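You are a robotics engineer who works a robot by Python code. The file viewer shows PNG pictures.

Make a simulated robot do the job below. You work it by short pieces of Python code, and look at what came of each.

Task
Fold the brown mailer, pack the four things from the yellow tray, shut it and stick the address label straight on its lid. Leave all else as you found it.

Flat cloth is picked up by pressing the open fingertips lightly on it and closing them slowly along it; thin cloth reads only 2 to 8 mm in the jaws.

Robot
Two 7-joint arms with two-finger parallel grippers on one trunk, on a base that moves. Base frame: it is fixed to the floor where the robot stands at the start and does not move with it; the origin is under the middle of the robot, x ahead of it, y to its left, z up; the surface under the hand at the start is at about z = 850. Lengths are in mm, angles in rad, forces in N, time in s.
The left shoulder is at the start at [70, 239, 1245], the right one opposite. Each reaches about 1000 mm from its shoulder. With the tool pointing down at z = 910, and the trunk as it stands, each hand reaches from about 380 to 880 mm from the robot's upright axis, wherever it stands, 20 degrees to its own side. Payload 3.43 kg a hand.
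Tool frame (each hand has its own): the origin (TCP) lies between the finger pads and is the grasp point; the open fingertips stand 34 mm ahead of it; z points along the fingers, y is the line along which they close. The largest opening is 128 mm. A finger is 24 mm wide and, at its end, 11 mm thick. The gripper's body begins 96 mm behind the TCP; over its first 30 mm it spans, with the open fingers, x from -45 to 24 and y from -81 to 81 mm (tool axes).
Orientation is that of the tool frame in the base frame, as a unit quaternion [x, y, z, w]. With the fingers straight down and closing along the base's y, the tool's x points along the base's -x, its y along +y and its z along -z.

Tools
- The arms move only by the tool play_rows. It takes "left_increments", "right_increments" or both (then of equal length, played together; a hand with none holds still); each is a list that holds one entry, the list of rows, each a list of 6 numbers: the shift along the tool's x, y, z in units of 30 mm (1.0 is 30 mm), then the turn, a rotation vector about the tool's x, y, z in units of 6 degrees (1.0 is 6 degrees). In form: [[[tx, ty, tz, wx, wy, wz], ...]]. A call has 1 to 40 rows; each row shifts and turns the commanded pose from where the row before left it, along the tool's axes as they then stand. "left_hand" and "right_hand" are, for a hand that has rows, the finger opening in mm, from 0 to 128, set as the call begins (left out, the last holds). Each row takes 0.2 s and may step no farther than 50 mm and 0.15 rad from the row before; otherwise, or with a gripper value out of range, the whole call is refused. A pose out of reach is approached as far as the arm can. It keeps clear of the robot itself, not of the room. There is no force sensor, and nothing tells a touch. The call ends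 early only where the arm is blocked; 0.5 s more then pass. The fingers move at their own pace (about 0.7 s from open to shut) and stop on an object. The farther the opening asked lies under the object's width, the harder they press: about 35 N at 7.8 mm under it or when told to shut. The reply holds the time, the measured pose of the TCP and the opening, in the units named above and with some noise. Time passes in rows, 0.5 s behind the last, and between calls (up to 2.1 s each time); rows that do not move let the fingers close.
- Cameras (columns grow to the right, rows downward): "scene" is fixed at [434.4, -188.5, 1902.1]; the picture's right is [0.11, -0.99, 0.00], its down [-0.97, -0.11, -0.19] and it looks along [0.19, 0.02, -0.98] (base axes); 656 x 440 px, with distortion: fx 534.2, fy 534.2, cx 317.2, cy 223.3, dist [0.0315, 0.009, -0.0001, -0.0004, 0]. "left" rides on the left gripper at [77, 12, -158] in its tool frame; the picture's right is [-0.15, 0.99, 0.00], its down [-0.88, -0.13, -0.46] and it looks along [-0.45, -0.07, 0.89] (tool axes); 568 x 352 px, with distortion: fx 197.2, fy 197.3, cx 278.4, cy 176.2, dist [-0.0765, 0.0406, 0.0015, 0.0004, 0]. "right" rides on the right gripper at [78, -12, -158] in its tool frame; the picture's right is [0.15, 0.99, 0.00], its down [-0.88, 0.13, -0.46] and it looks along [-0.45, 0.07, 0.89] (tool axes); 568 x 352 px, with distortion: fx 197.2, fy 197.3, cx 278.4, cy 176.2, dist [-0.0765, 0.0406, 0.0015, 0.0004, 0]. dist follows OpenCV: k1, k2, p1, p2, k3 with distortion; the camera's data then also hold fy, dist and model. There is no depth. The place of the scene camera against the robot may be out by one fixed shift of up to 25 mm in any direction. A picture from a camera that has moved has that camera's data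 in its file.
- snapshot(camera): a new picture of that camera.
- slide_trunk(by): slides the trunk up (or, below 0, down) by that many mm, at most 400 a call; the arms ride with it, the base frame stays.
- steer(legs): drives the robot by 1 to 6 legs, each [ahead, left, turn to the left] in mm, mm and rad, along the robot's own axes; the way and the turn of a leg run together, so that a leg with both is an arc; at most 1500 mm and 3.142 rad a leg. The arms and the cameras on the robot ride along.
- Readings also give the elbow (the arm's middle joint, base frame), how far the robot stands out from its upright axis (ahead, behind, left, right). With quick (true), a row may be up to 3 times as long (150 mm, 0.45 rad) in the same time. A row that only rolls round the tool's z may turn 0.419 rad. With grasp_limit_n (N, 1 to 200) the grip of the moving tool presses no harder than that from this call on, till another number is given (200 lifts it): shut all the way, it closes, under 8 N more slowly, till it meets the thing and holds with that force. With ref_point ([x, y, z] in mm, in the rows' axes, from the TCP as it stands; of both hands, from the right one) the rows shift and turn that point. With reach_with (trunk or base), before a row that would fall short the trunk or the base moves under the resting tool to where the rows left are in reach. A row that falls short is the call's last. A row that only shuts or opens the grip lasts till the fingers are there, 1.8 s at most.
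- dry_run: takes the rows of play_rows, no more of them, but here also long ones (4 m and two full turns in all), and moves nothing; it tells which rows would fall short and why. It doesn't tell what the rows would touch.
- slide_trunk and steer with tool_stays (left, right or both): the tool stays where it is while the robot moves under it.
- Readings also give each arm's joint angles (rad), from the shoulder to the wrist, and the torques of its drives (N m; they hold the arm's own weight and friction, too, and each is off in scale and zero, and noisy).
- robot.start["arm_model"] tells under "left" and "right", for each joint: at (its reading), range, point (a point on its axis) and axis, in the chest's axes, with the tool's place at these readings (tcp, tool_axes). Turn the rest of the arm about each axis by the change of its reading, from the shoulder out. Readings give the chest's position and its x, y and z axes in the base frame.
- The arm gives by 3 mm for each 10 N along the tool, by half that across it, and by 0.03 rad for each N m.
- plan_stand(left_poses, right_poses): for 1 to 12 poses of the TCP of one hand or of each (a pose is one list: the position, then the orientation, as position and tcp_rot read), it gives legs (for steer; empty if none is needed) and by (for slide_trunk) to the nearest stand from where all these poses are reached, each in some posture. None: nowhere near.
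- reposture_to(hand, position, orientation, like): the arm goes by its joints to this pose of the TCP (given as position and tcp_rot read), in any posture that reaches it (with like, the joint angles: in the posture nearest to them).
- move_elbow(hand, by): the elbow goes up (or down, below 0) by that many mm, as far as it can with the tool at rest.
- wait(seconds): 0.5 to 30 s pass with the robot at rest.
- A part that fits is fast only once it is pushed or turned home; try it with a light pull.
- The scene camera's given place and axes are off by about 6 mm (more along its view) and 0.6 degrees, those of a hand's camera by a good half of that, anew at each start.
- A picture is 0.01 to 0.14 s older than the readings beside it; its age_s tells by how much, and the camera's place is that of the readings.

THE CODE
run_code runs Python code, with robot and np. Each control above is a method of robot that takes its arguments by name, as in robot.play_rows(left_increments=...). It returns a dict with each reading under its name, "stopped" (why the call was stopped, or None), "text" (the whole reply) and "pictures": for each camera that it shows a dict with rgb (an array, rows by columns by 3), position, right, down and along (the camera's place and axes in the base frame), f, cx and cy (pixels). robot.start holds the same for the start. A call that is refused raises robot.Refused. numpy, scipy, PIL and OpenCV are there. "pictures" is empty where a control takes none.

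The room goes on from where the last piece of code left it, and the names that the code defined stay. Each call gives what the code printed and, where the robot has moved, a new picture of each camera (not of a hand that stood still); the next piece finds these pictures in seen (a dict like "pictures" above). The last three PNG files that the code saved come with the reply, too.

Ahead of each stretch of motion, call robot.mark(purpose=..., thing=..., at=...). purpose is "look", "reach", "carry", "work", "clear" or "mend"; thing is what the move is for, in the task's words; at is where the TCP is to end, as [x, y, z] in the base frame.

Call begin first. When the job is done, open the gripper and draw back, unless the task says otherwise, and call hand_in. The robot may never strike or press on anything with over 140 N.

Request:
begin()

```text
The code runs in /workdir/runs/start0.
time_s: 0.0
left_position: [518.5, 62.4, 1133.4]
left_tcp_rot: [-0.001, 1.0, 0.0, 0.0]
left_width: 128.1
left_joint angles: [1.887, 0.447, -1.618, 1.936, -1.276, 1.555, -1.662]
left_joint torques: [35.3, 0.32, 9.14, -2.35, 0.1, -0.01, -0.25]
left_elbow: [450.9, 394.8, 1368.2]
right_position: [548.2, -443.1, 1097.5]
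right_tcp_rot: [0.0, 1.0, 0.0, -0.001]
right_width: 127.7
right_joint angles: [1.435, -0.307, 1.136, 1.838, 1.6, 1.983, 1.646]
right_joint torques: [27.15, 2.06, -8.45, 1.2, 0.29, 0.22, -0.01]
right_elbow: [486.7, -137.6, 1203.8]
trunk travel left (down, up): [-725.0, 215.0]
robot x, y, heading: [0.7, 1.9, -0.003]
stands out: [592.0, 299.0, 460.0, 524.0]
chest position: [5.2, 1.1, 1244.2]
chest axes: [[1.0, 0.0, -0.0045], [0.0, 1.0, 0.0], [0.0045, 0.0, 1.0]]
at 0 s; pictures: scene, right, left
```

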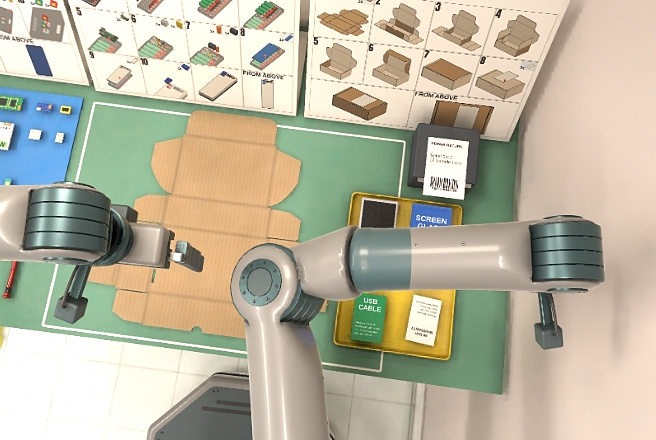

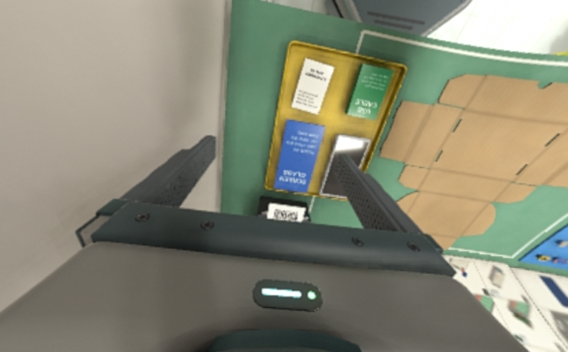

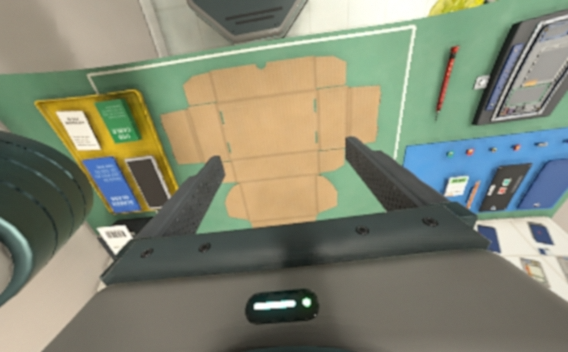

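```python
from PIL import Image
import cv2, json
print(robot.start.keys())
P=robot.start['pictures']
for k,v in P.items():
    print(k,{a:b for a,b in v.items() if a!='rgb'})
def up(img,name,box=None,s=3):
    im=Image.fromarray(np.asarray(img).astype(np.uint8))
    if box: im=im.crop(box)
    im=im.resize((int(im.width*s),int(im.height*s)),Image.LANCZOS); im.save(name)
up(P['scene']['rgb'],'s1.png',(290,0,560,150),6)
up(P['scene']['rgb'],'s2.png',(80,90,500,380),3.5)
up(P['left']['rgb'],'s3.png',(140,30,420,240),5)
print(robot.start['arm_model'])
print(robot.start['text'])
```

```text
dict_keys(['stopped', 'text', 'time_s', 'left_position', 'left_tcp_rot', 'left_width', 'left_joint angles', 'left_joint torques', 'left_elbow', 'right_position', 'right_tcp_rot', 'right_width', 'right_joint angles', 'right_joint torques', 'right_elbow', 'trunk travel left (down, up)', 'robot x, y, heading', 'stands out', 'chest position', 'chest axes', 'pictures', 'arm_model'])
scene {'position': array([ 434.4, -188.5, 1902.1]), 'right': array([ 0.1141, -0.9935,  0.    ]), 'down': array([-0.975, -0.112, -0.192]), 'along': array([ 0.1907,  0.0219, -0.9814]), 'f': 534.2, 'cx': 317.2, 'cy': 223.3, 'fy': 534.2, 'dist': array([ 0.0315,  0.009 , -0.0001, -0.0004,  0.    ]), 'model': 'radial', 'age_s': 0.126}
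right {'position': array([ 470.4, -454.9, 1255.5]), 'right': array([-0.1462,  0.9893,  0.0019]), 'down': array([0.8814, 0.1294, 0.4542]), 'along': array([ 0.449 ,  0.0681, -0.8909]), 'f': 197.2, 'cx': 278.4, 'cy': 176.2, 'fy': 197.3, 'dist': array([-0.0765,  0.0406,  0.0015,  0.0004,  0.    ]), 'model': 'radial', 'age_s': 0.048}
left {'position': array([ 441.5,   73.7, 1291.8]), 'right': array([1.439e-01, 9.896e-01, 5.000e-04]), 'down': array([ 0.8815, -0.1285,  0.4545]), 'along': array([ 0.4497, -0.065 , -0.8908]), 'f': 197.2, 'cx': 278.4, 'cy': 176.2, 'fy': 197.3, 'dist': array([-0.0765,  0.0406,  0.0015,  0.0004,  0.    ]), 'model': 'radial', 'age_s': 0.037}
{'left': {'at': [1.88722, 0.4475, -1.61705, 1.93574, -1.27584, 1.55474, -1.66086], 'range': [[-1.15192, 2.96706], [-0.40143, 2.56563], [-2.56563, 2.56563], [0.03491, 2.51327], [-2.86234, 2.86234], [-2.00713, 2.00713], [-3.00197, 3.00197]], 'point': [[64.4, 163.3, 0.7], [64.4, 239.4, 0.7], [174.3, 295.0, 37.2], [444.7, 395.4, 125.5], [485.6, 290.8, 133.6], [506.5, 62.9, 130.2], [507.0, 62.9, 75.2]], 'axis': [[0.0, -1.0, 0.0], [-0.3154, 0.0, 0.949], [-0.8555, -0.4327, -0.2844], [0.2961, 0.0417, -0.9542], [-0.0914, 0.9957, 0.0152], [0.9958, 0.0913, 0.0084], [-0.0084, 0.0002, 1.0]], 'slides': [False, False, False, False, False, False, False], 'tcp': [508.5, 62.9, -105.8], 'tool_axes': [[-1.0, -0.0014, -0.0084], [-0.0014, 1.0, -0.0002], [0.0084, -0.0002, -1.0]]}, 'right': {'at': [1.43501, -0.30735, 1.13603, 1.83748, 1.60047, 1.98322, 1.64654], 'range': [[-1.15192, 2.96706], [-0.40143, 2.56563], [-2.56563, 2.56563], [0.03491, 2.51327], [-2.86234, 2.86234], [-2.00713, 2.00713], [-3.00197, 3.00197]], 'point': [[64.4, -163.3, 0.7], [64.4, -239.5, 0.7], [185.8, -200.6, -15.4], [479.8, -138.1, -40.3], [519.6, -234.4, 2.3], [534.8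, -443.5, 94.1], [535.2, -443.5, 39.1]], 'axis': [[0.0, -1.0, 0.0], [-0.1308, 0.0, -0.9914], [0.9449, 0.3026, -0.1247], [0.0077, -0.4015, -0.9158], [0.0666, -0.9136, 0.4011], [0.9971, 0.076, 0.0074], [0.0074, 0.0003, -1.0]], 'slides': [False, False, False, False, False, False, False], 'tcp': [536.6, -443.4, -141.9], 'tool_axes': [[-1.0, -0.0002, -0.0074], [-0.0002, 1.0, 0.0003], [0.0074, 0.0003, -1.0]]}}
time_s: 0.0
left_position: [518.5, 62.4, 1133.4]
left_tcp_rot: [-0.001, 1.0, 0.0, 0.0]
left_width: 128.1
left_joint angles: [1.887, 0.447, -1.618, 1.936, -1.276, 1.555, -1.662]
left_joint torques: [35.3, 0.32, 9.14, -2.35, 0.1, -0.01, -0.25]
left_elbow: [450.9, 394.8, 1368.2]
right_position: [548.2, -443.1, 1097.5]
right_tcp_rot: [0.0, 1.0, 0.0, -0.001]
right_width: 127.7
right_joint angles: [1.435, -0.307, 1.136, 1.838, 1.6, 1.983, 1.646]
right_joint torques: [27.15, 2.06, -8.45, 1.2, 0.29, 0.22, -0.01]
right_elbow: [486.7, -137.6, 1203.8]
trunk travel left (down, up): [-725.0, 215.0]
robot x, y, heading: [0.7, 1.9, -0.003]
stands out: [592.0, 299.0, 460.0, 524.0]
chest position: [5.2, 1.1, 1244.2]
chest axes: [[1.0, 0.0, -0.0045], [0.0, 1.0, 0.0], [0.0045, 0.0, 1.0]]
at 0 s; pictures: s1.png, s2.png, s3.png
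```

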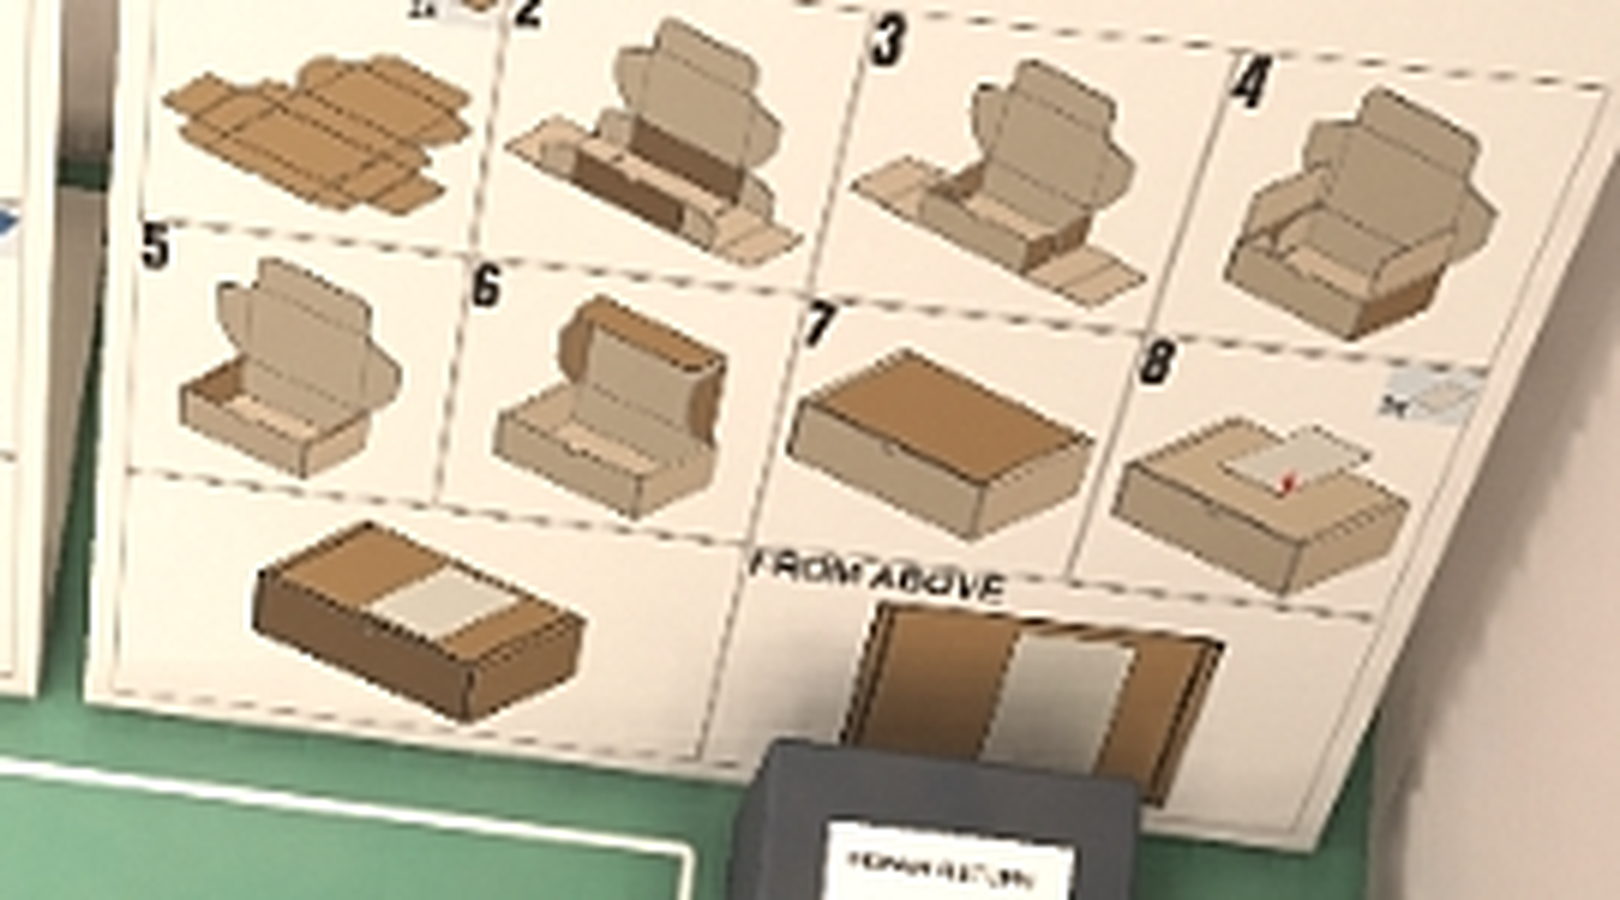

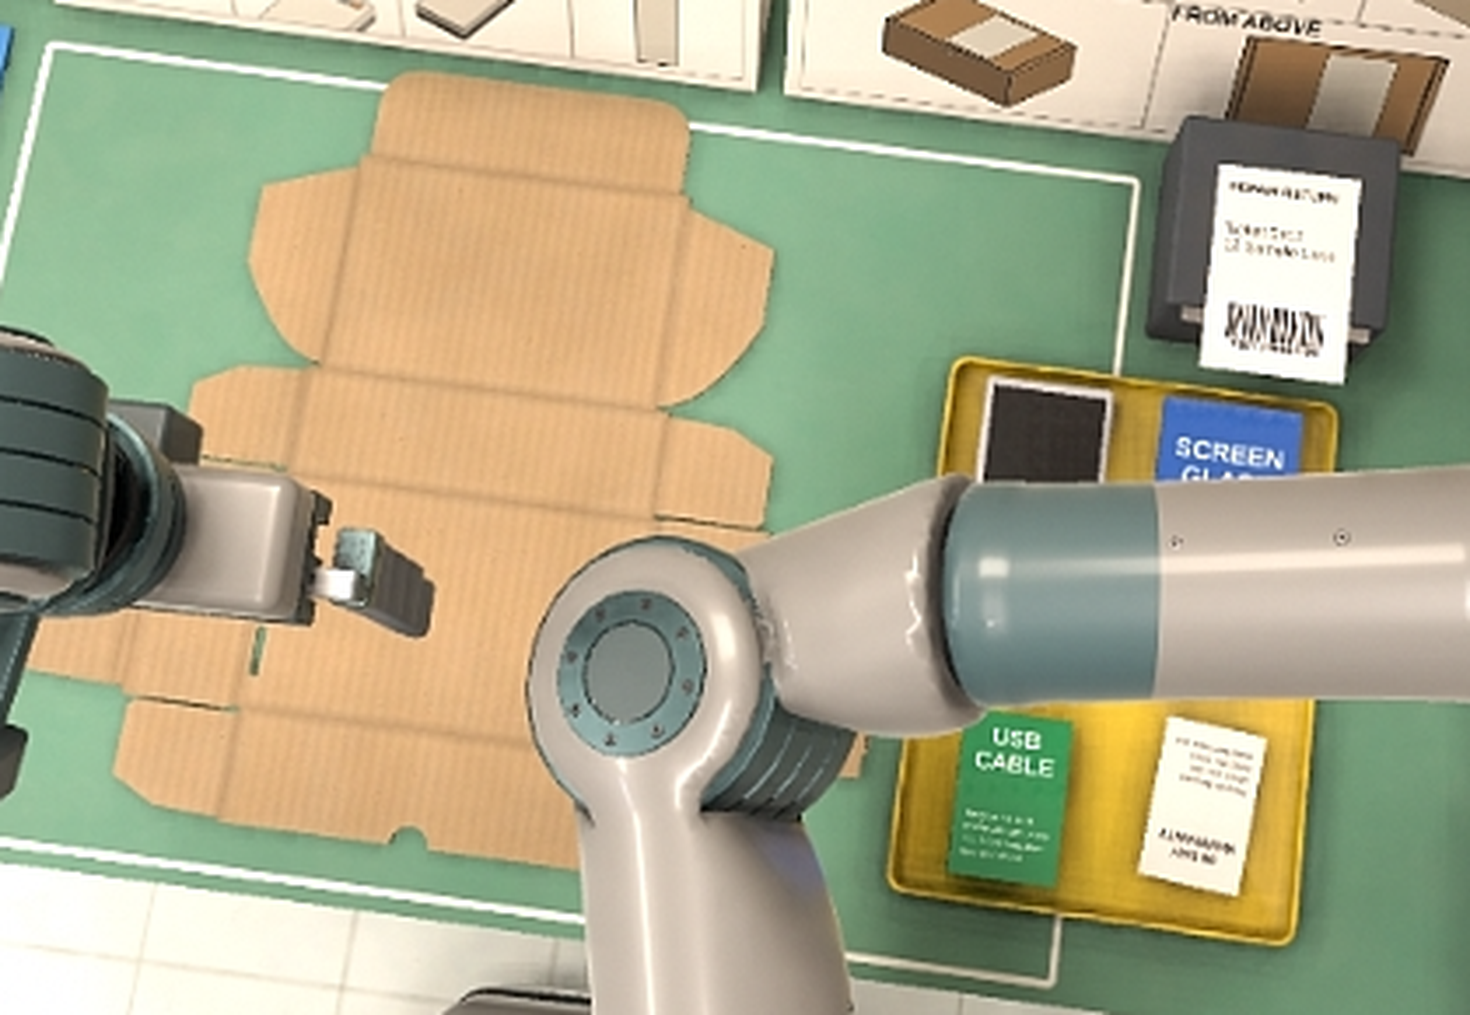

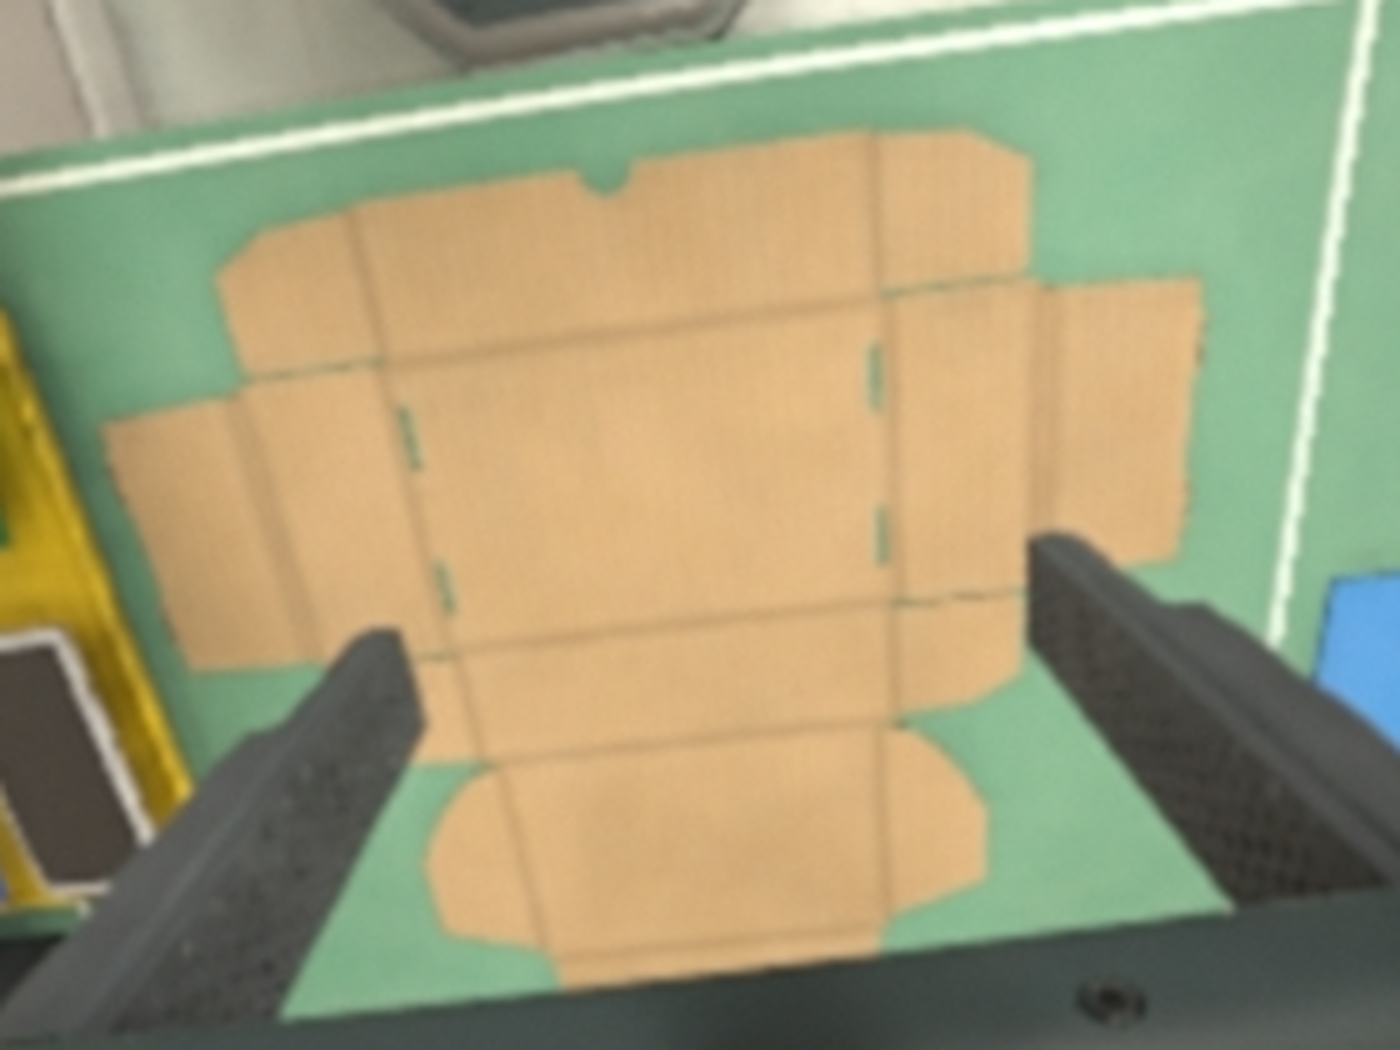

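```python
from scipy.spatial.transform import Rotation as Rot
from PIL import ImageDraw
def camR(c): return np.array([c['right'],c['down'],c['along']],float)
def Kmat(c): return np.array([[c['f'],0,c['cx']],[0,c.get('fy',c['f']),c['cy']],[0,0,1.]])
def proj(c,pts):
    pts=np.atleast_2d(np.array(pts,float)); q=(pts-c['position'])@camR(c).T
    x=q[:,0]/q[:,2]; y=q[:,1]/q[:,2]; k1,k2,p1,p2,k3=c['dist']; r2=x*x+y*y
    d=1+k1*r2+k2*r2*r2+k3*r2**3
    xd=x*d+2*p1*x*y+p2*(r2+2*x*x); yd=y*d+p1*(r2+2*y*y)+2*p2*x*y
    o=np.stack([c['f']*xd+c['cx'],c['fy']*yd+c['cy']],1); o[q[:,2]<=1]=-1e4
    return o
def ray(c,uv):
    uv=np.atleast_2d(np.array(uv,float))
    n=cv2.undistortPointsIter(uv[:,None,:],Kmat(c),np.array(c['dist'],float),None,None,(3,100,1e-9))[:,0,:]
    d=np.c_[n,np.ones(len(n))]@camR(c); return d/np.linalg.norm(d,axis=1)[:,None]
def bp(c,uv,z):
    d=ray(c,uv); t=(z-c['position'][2])/d[:,2]; return c['position']+d*t[:,None]
def tri(obs):
    A=np.zeros((3,3));b=np.zeros(3)
    for c,uv in obs:
        d=ray(c,uv)[0]; M=np.eye(3)-np.outer(d,d); A+=M; b+=M@c['position']
    p=np.linalg.solve(A,b); return p,[np.round(proj(c,p)[0]-uv,1) for c,uv in obs]
def ortho(c,name,z=850,xr=(300,950),yr=(-520,380),s=1.6,grid=50):
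    xs=np.arange(xr[1],xr[0],-1/s); ys=np.arange(yr[1],yr[0],-1/s)
    X,Y=np.meshgrid(xs,ys,indexing='ij')
    uv=proj(c,np.c_[X.ravel(),Y.ravel(),np.full(X.size,z)]).reshape(X.shape+(2,)).astype(np.float32)
    im=cv2.remap(np.ascontiguousarray(c['rgb']).astype(np.uint8),uv[...,0],uv[...,1],cv2.INTER_CUBIC)
    im=Image.fromarray(im); d=ImageDraw.Draw(im,'RGBA')
    if grid:
        for x in range(int(np.ceil(xr[0]/grid))*grid,xr[1],grid):
            r=(xr[1]-x)*s; d.line([(0,r),(im.width,r)],fill=(0,0,255,60)); d.text((2,r),str(x),fill=(255,0,0))
        for y in range(int(np.ceil(yr[0]/grid))*grid,yr[1],grid):
            r=(yr[1]-y)*s; d.line([(r,0),(r,im.height)],fill=(0,0,255,60)); d.text((r+2,2),str(y),fill=(255,0,0))
    im.save(name); return im
ortho(P['scene'],'o1.png');ortho(P['left'],'o2.png');ortho(P['right'],'o3.png')
```

```text
at 0 s; pictures: o1.png, o2.png, o3.png
```

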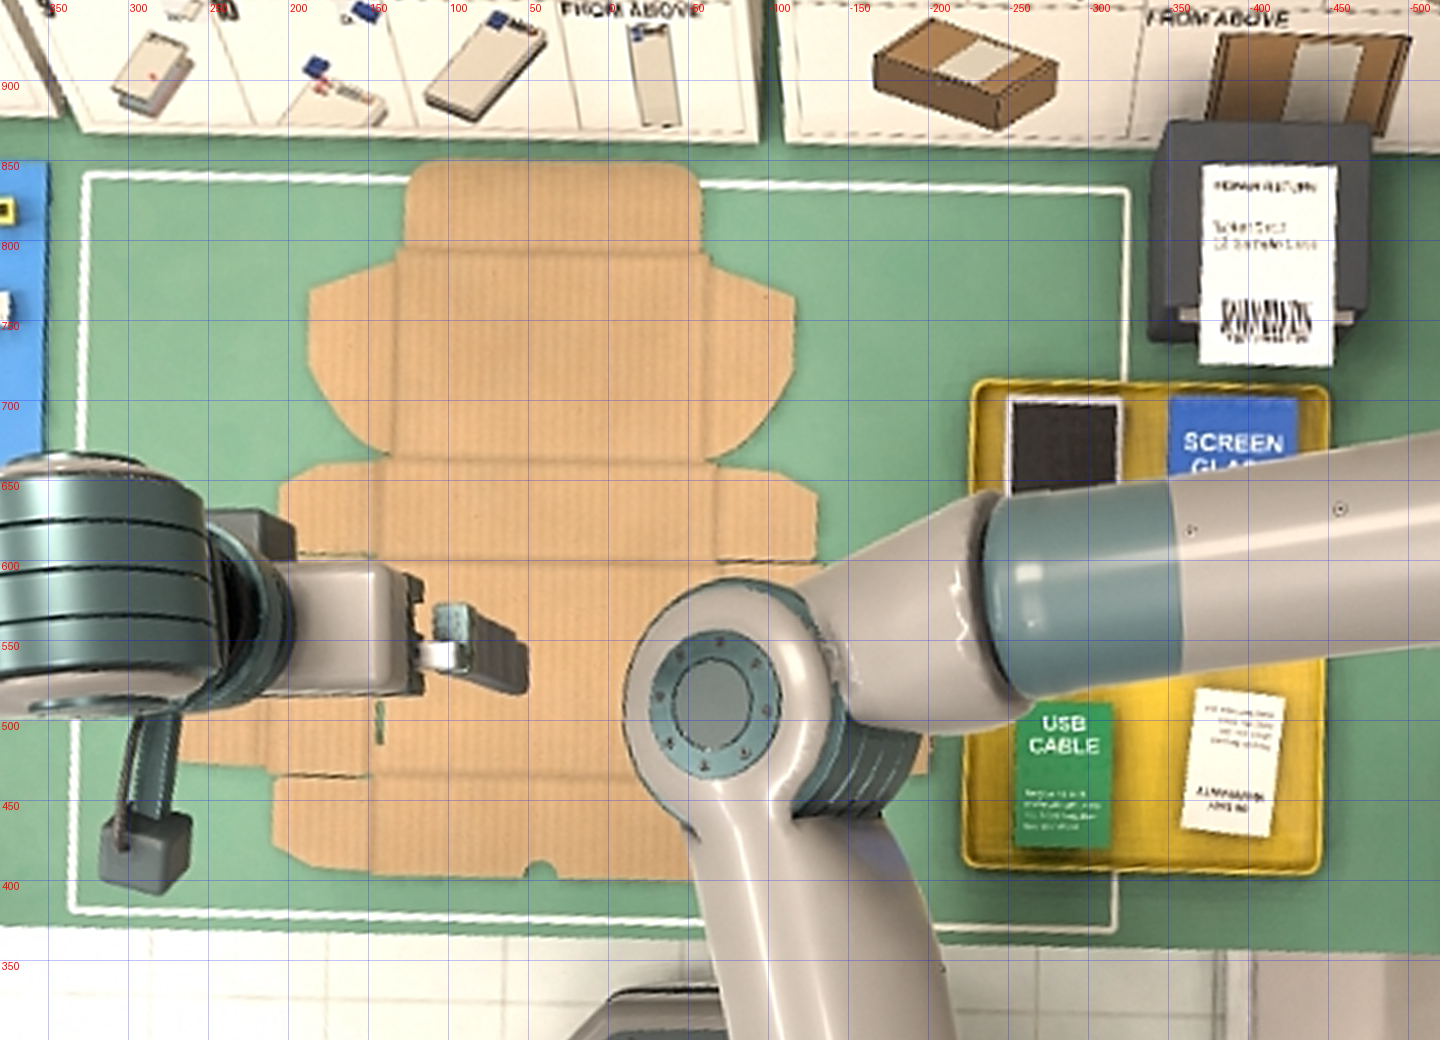

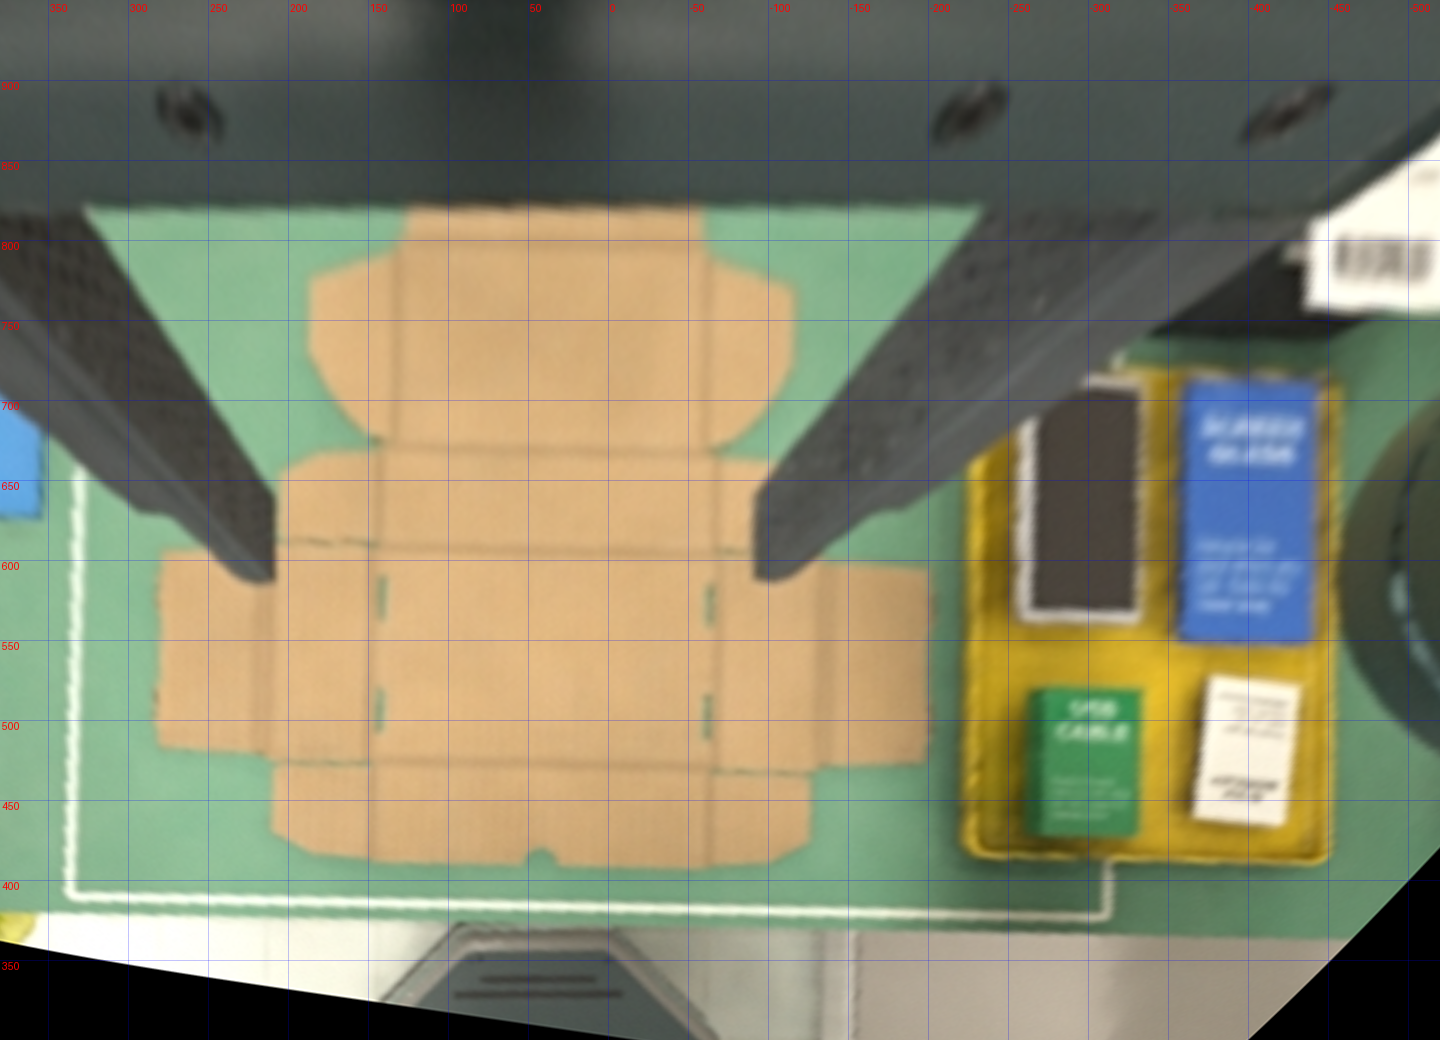

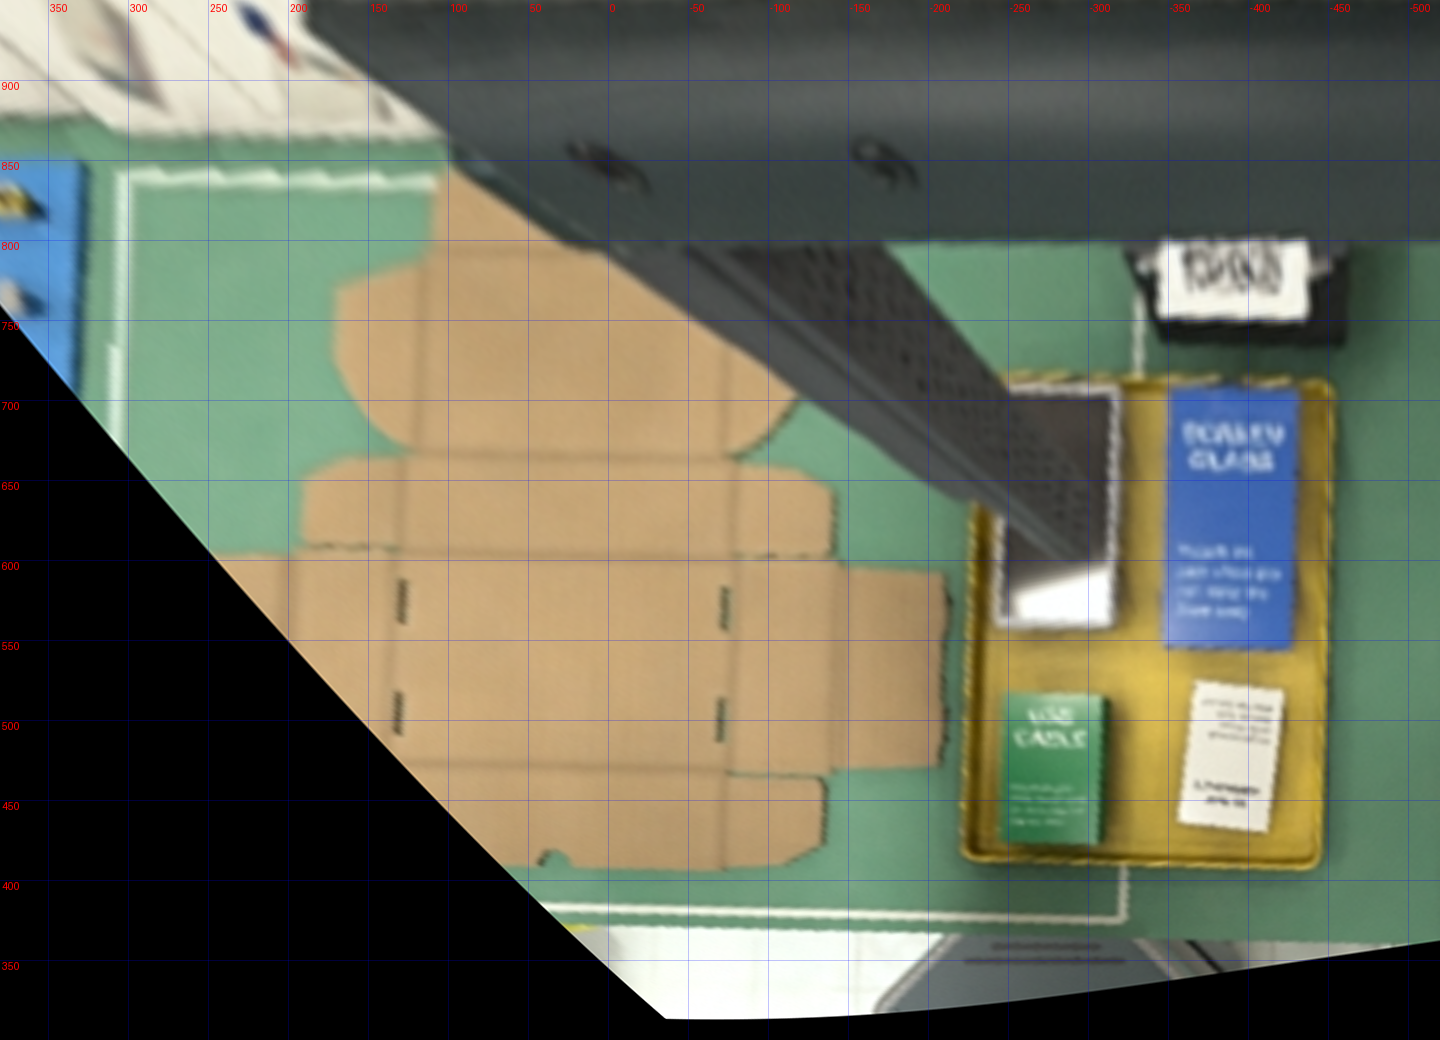

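```python
import time
def snap(cam,n=1):
    ims=[];cs=[]
    for i in range(n):
        r=robot.snapshot(camera=cam); c=r['pictures'][cam]; ims.append(c['rgb'].astype(float)); cs.append(c)
    c=dict(cs[-1]); c['rgb']=np.clip(np.mean(ims,0),0,255).astype(np.uint8)
    for k in ['position','right','down','along']: c[k]=np.mean([x[k] for x in cs],0)
    c['r']={k:v for k,v in r.items() if k!='pictures'}
    return c
t=time.time()
V0={k:snap(k,5) for k in ['scene','left','right']}
print(time.time()-t, V0['right']['r']['text'])
up(V0['right']['rgb'],'s1.png',(370,50,568,260),7)
up(V0['right']['rgb'],'s2.png',(220,20,420,240),6)
up(V0['left']['rgb'],'s3.png',(20,60,220,280),6)
```

```text
11.783956527709961 taken
at 0 s; pictures: s1.png, s2.png, s3.png
```

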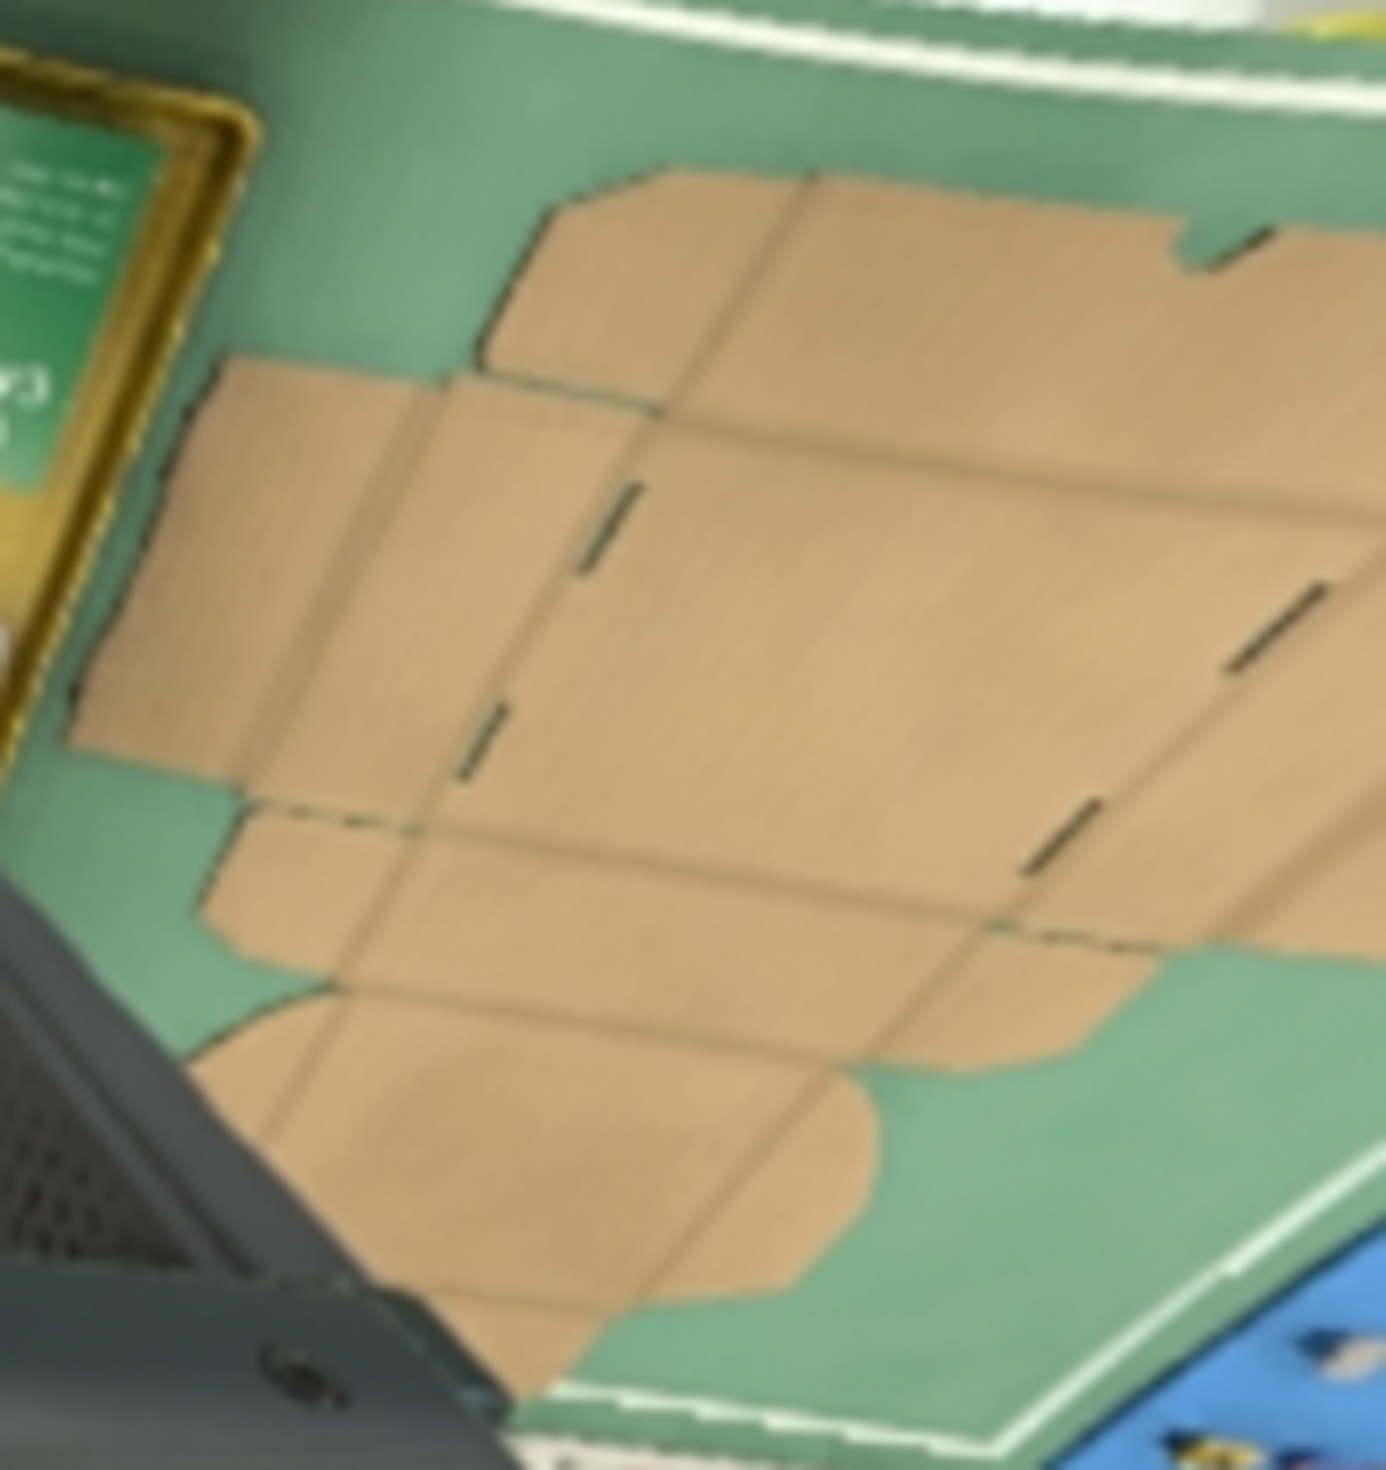

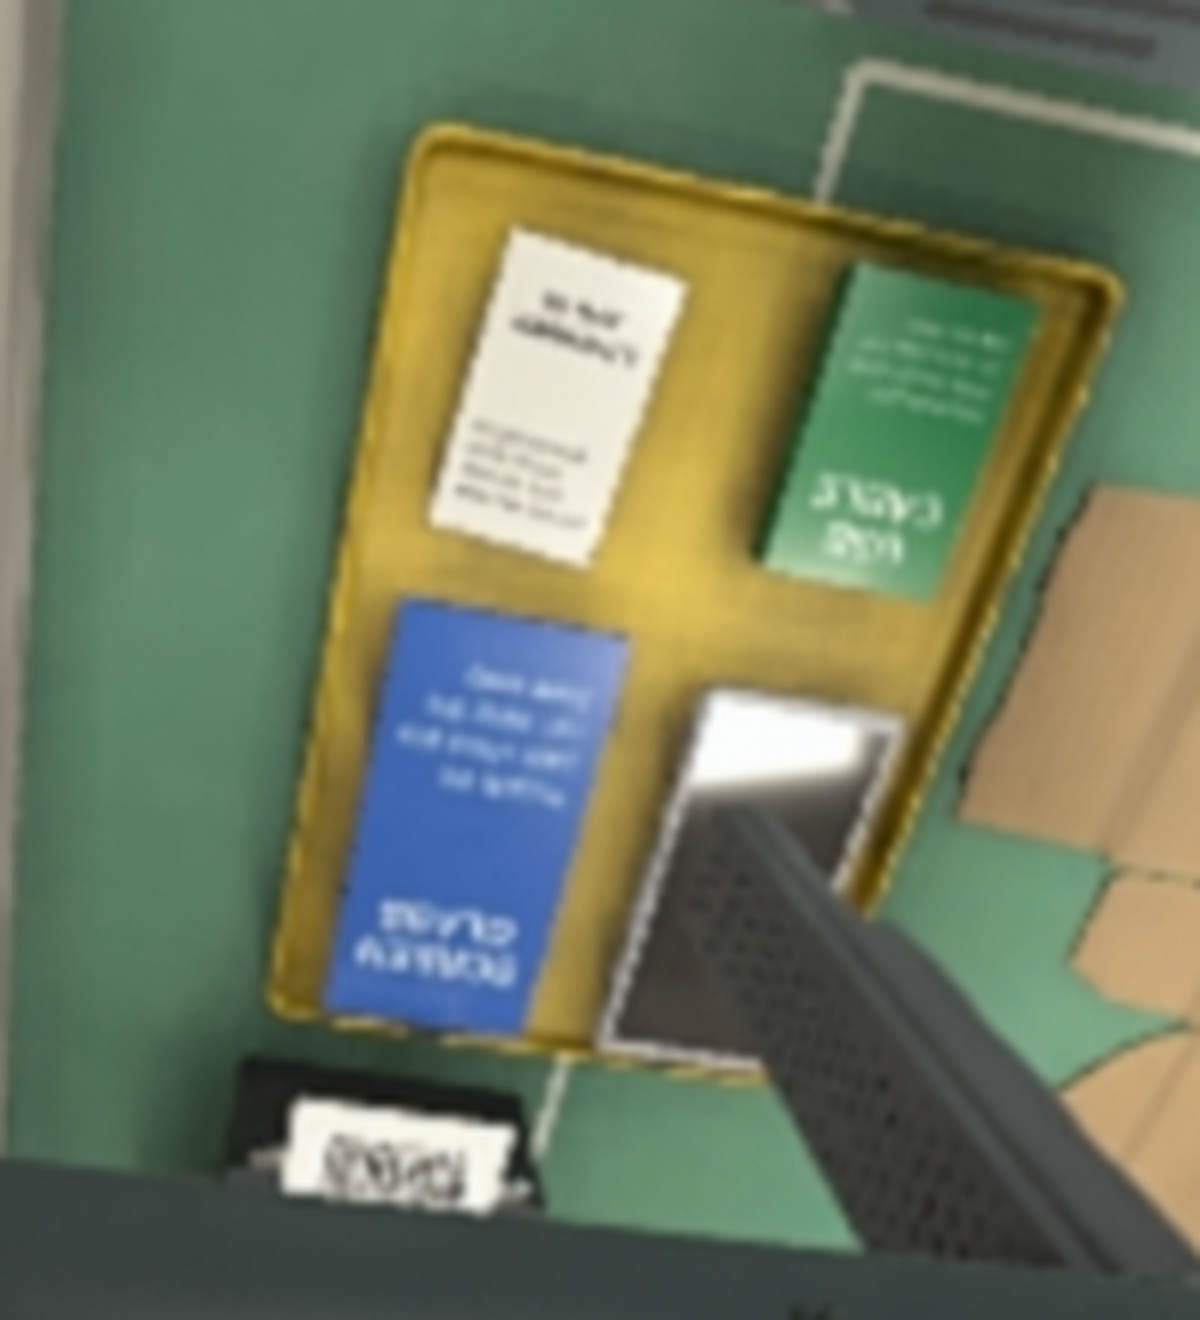

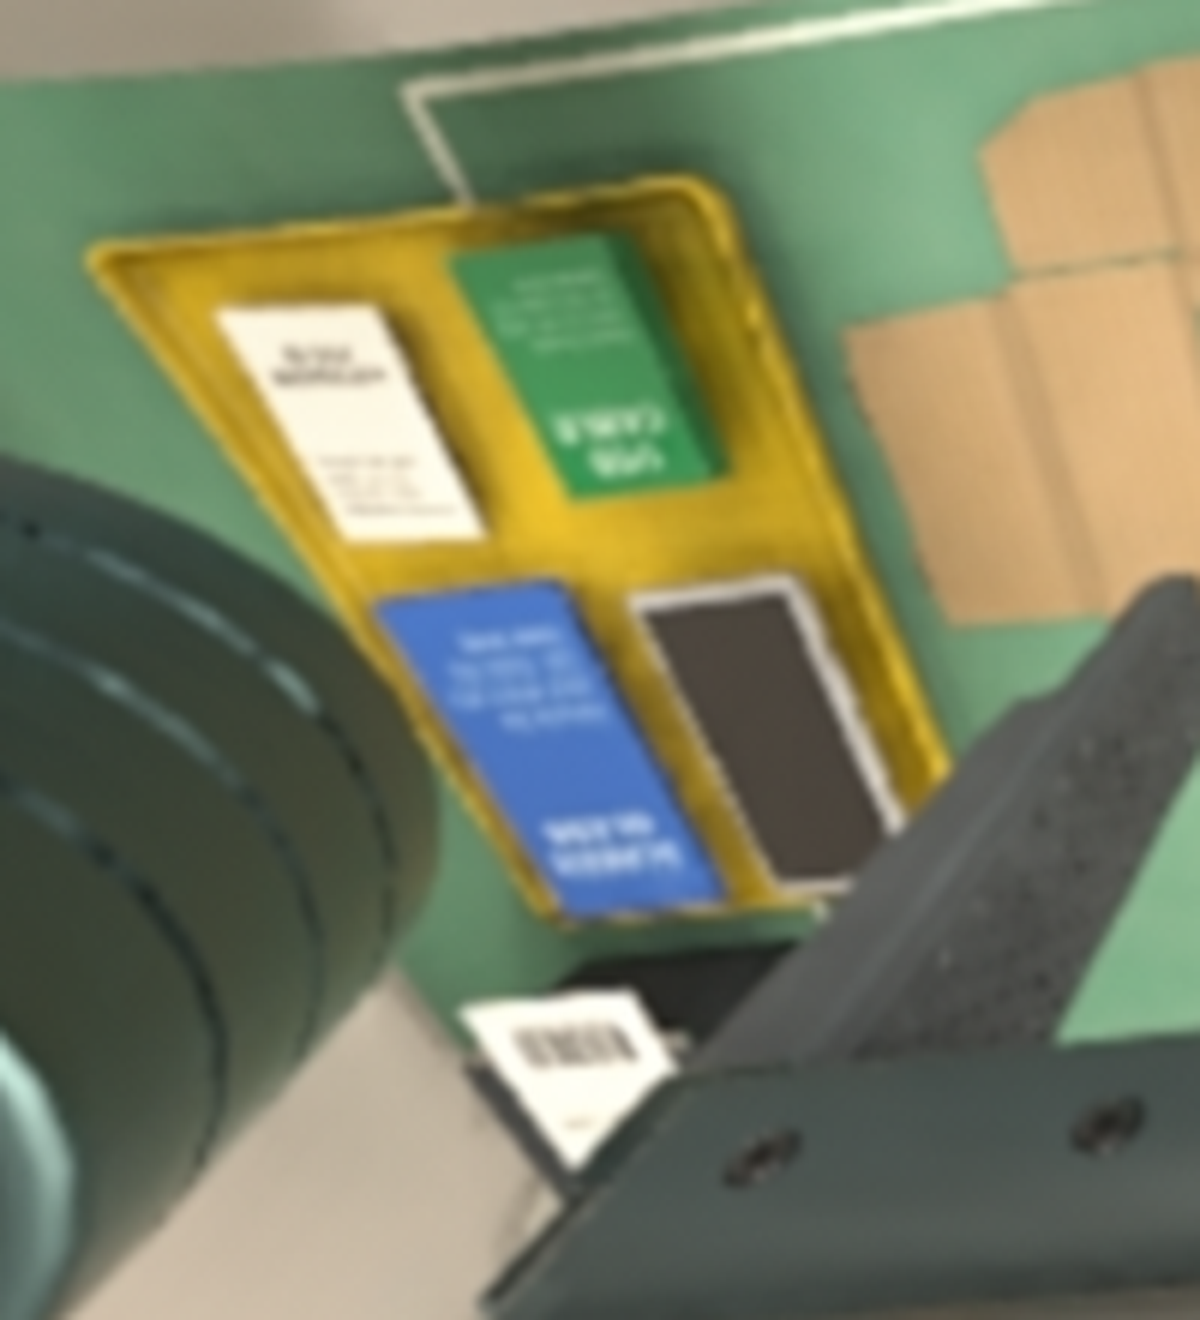

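```python
from scipy.optimize import least_squares
def patch(c,x,y,z,h=20,s=2):
    xs=x+np.arange(h,-h,-1/s); ys=y+np.arange(h,-h,-1/s)
    X,Y=np.meshgrid(xs,ys,indexing='ij')
    uv=proj(c,np.c_[X.ravel(),Y.ravel(),np.full(X.size,z)]).reshape(X.shape+(2,)).astype(np.float32)
    return cv2.remap(np.ascontiguousarray(c['rgb']).astype(np.uint8),uv[...,0],uv[...,1],cv2.INTER_CUBIC)
def feat(im,kind):
    im=im.astype(np.float32)
    f=(im[...,0]-im[...,1])/(im.sum(2)+1) if kind=='c' else im.sum(2)
    return cv2.GaussianBlur(f,(0,0),2.0)
# name: (x,y in left map), kind, cameras
F={'wRN':((377,-312),'w','slr'),'wLN':((391,337),'w','sl'),'wLF':((840,325),'w','sr'),
'notch':((415,42),'c','slr'),'slLN':((506,143),'c','slr'),'slLF':((577,142),'c','lr'),'slRN':((502,-62),'c','lr'),'slRF':((572,-64),'c','lr'),
'lidL':((775,187),'c','slr'),'lidR':((768,-116),'c','sl'),'nkL':((674,140),'c','slr'),'nkR':((668,-62),'c','slr'),
'earBL':((660,198),'c','slr'),'earFL':((424,202),'c','sl'),'earFR':((416,-118),'c','lr'),'inRN':((474,-198),'c','lr'),'inRF':((593,-200),'c','lr'),'inLN':((484,282),'c','l'),'tuckL':((795,132),'c','slr'),'earBR':((648,-122),'c','sr'),'blue':((849,352),'w','')}
cams={'s':V0['scene'],'l':V0['left'],'r':V0['right']}
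OBS=[]
for n,((x,y),k,cs) in F.items():
    if len(cs)<2: continue
    ref='l' if 'l' in cs else 's'
    T=feat(patch(cams[ref],x,y,850,18),k); OBS.append((n,ref,proj(cams[ref],[x,y,850])[0]))
    for q in cs:
        if q==ref: continue
        I=feat(patch(cams[q],x,y,850,44),k); m=cv2.matchTemplate(I,T,cv2.TM_CCOEFF_NORMED)
        i,j=np.unravel_index(m.argmax(),m.shape); dx=-(i-52)/2; dy=-(j-52)/2
        print(n,ref,q,dx,dy,round(float(m.max()),2))
        if m.max()>0.8: OBS.append((n,q,proj(cams[q],[x+dx,y+dy,850])[0]))
```

```text
wRN l s -8.0 -4.5 0.95
wRN l r 14.0 26.0 0.67
wLN l s -9.0 -1.0 0.97
wLF s r -1.0 -23.0 0.86
notch l s -8.0 -0.5 1.0
notch l r -1.5 -9.5 1.0
slLN l s -8.0 0.0 0.92
slLN l r 2.0 -14.5 0.8
slLF l r -16.5 -15.5 0.75
slRN l r -2.5 -10.5 0.97
slRF l r -1.0 -11.5 0.97
lidL l s -7.5 0.0 0.99
lidL l r -5.0 -16.5 1.0
lidR l s -6.0 0.5 0.99
nkL l s -7.0 -0.5 0.98
nkL l r -4.0 -16.5 0.99
nkR l s -6.0 -0.5 0.98
nkR l r -3.5 -13.0 0.99
earBL l s -8.0 0.0 0.99
earBL l r -3.0 -15.5 0.99
earFL l s -8.5 -1.0 1.0
earFR l r -1.5 -8.5 1.0
inRN l r -2.0 -5.5 0.96
inRF l r -3.0 -6.5 0.96
tuckL l s -6.5 0.5 0.99
tuckL l r -5.5 -17.0 1.0
earBR s r 2.0 -10.5 1.0
at 0 s; pictures: none, as the robot has not moved
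```

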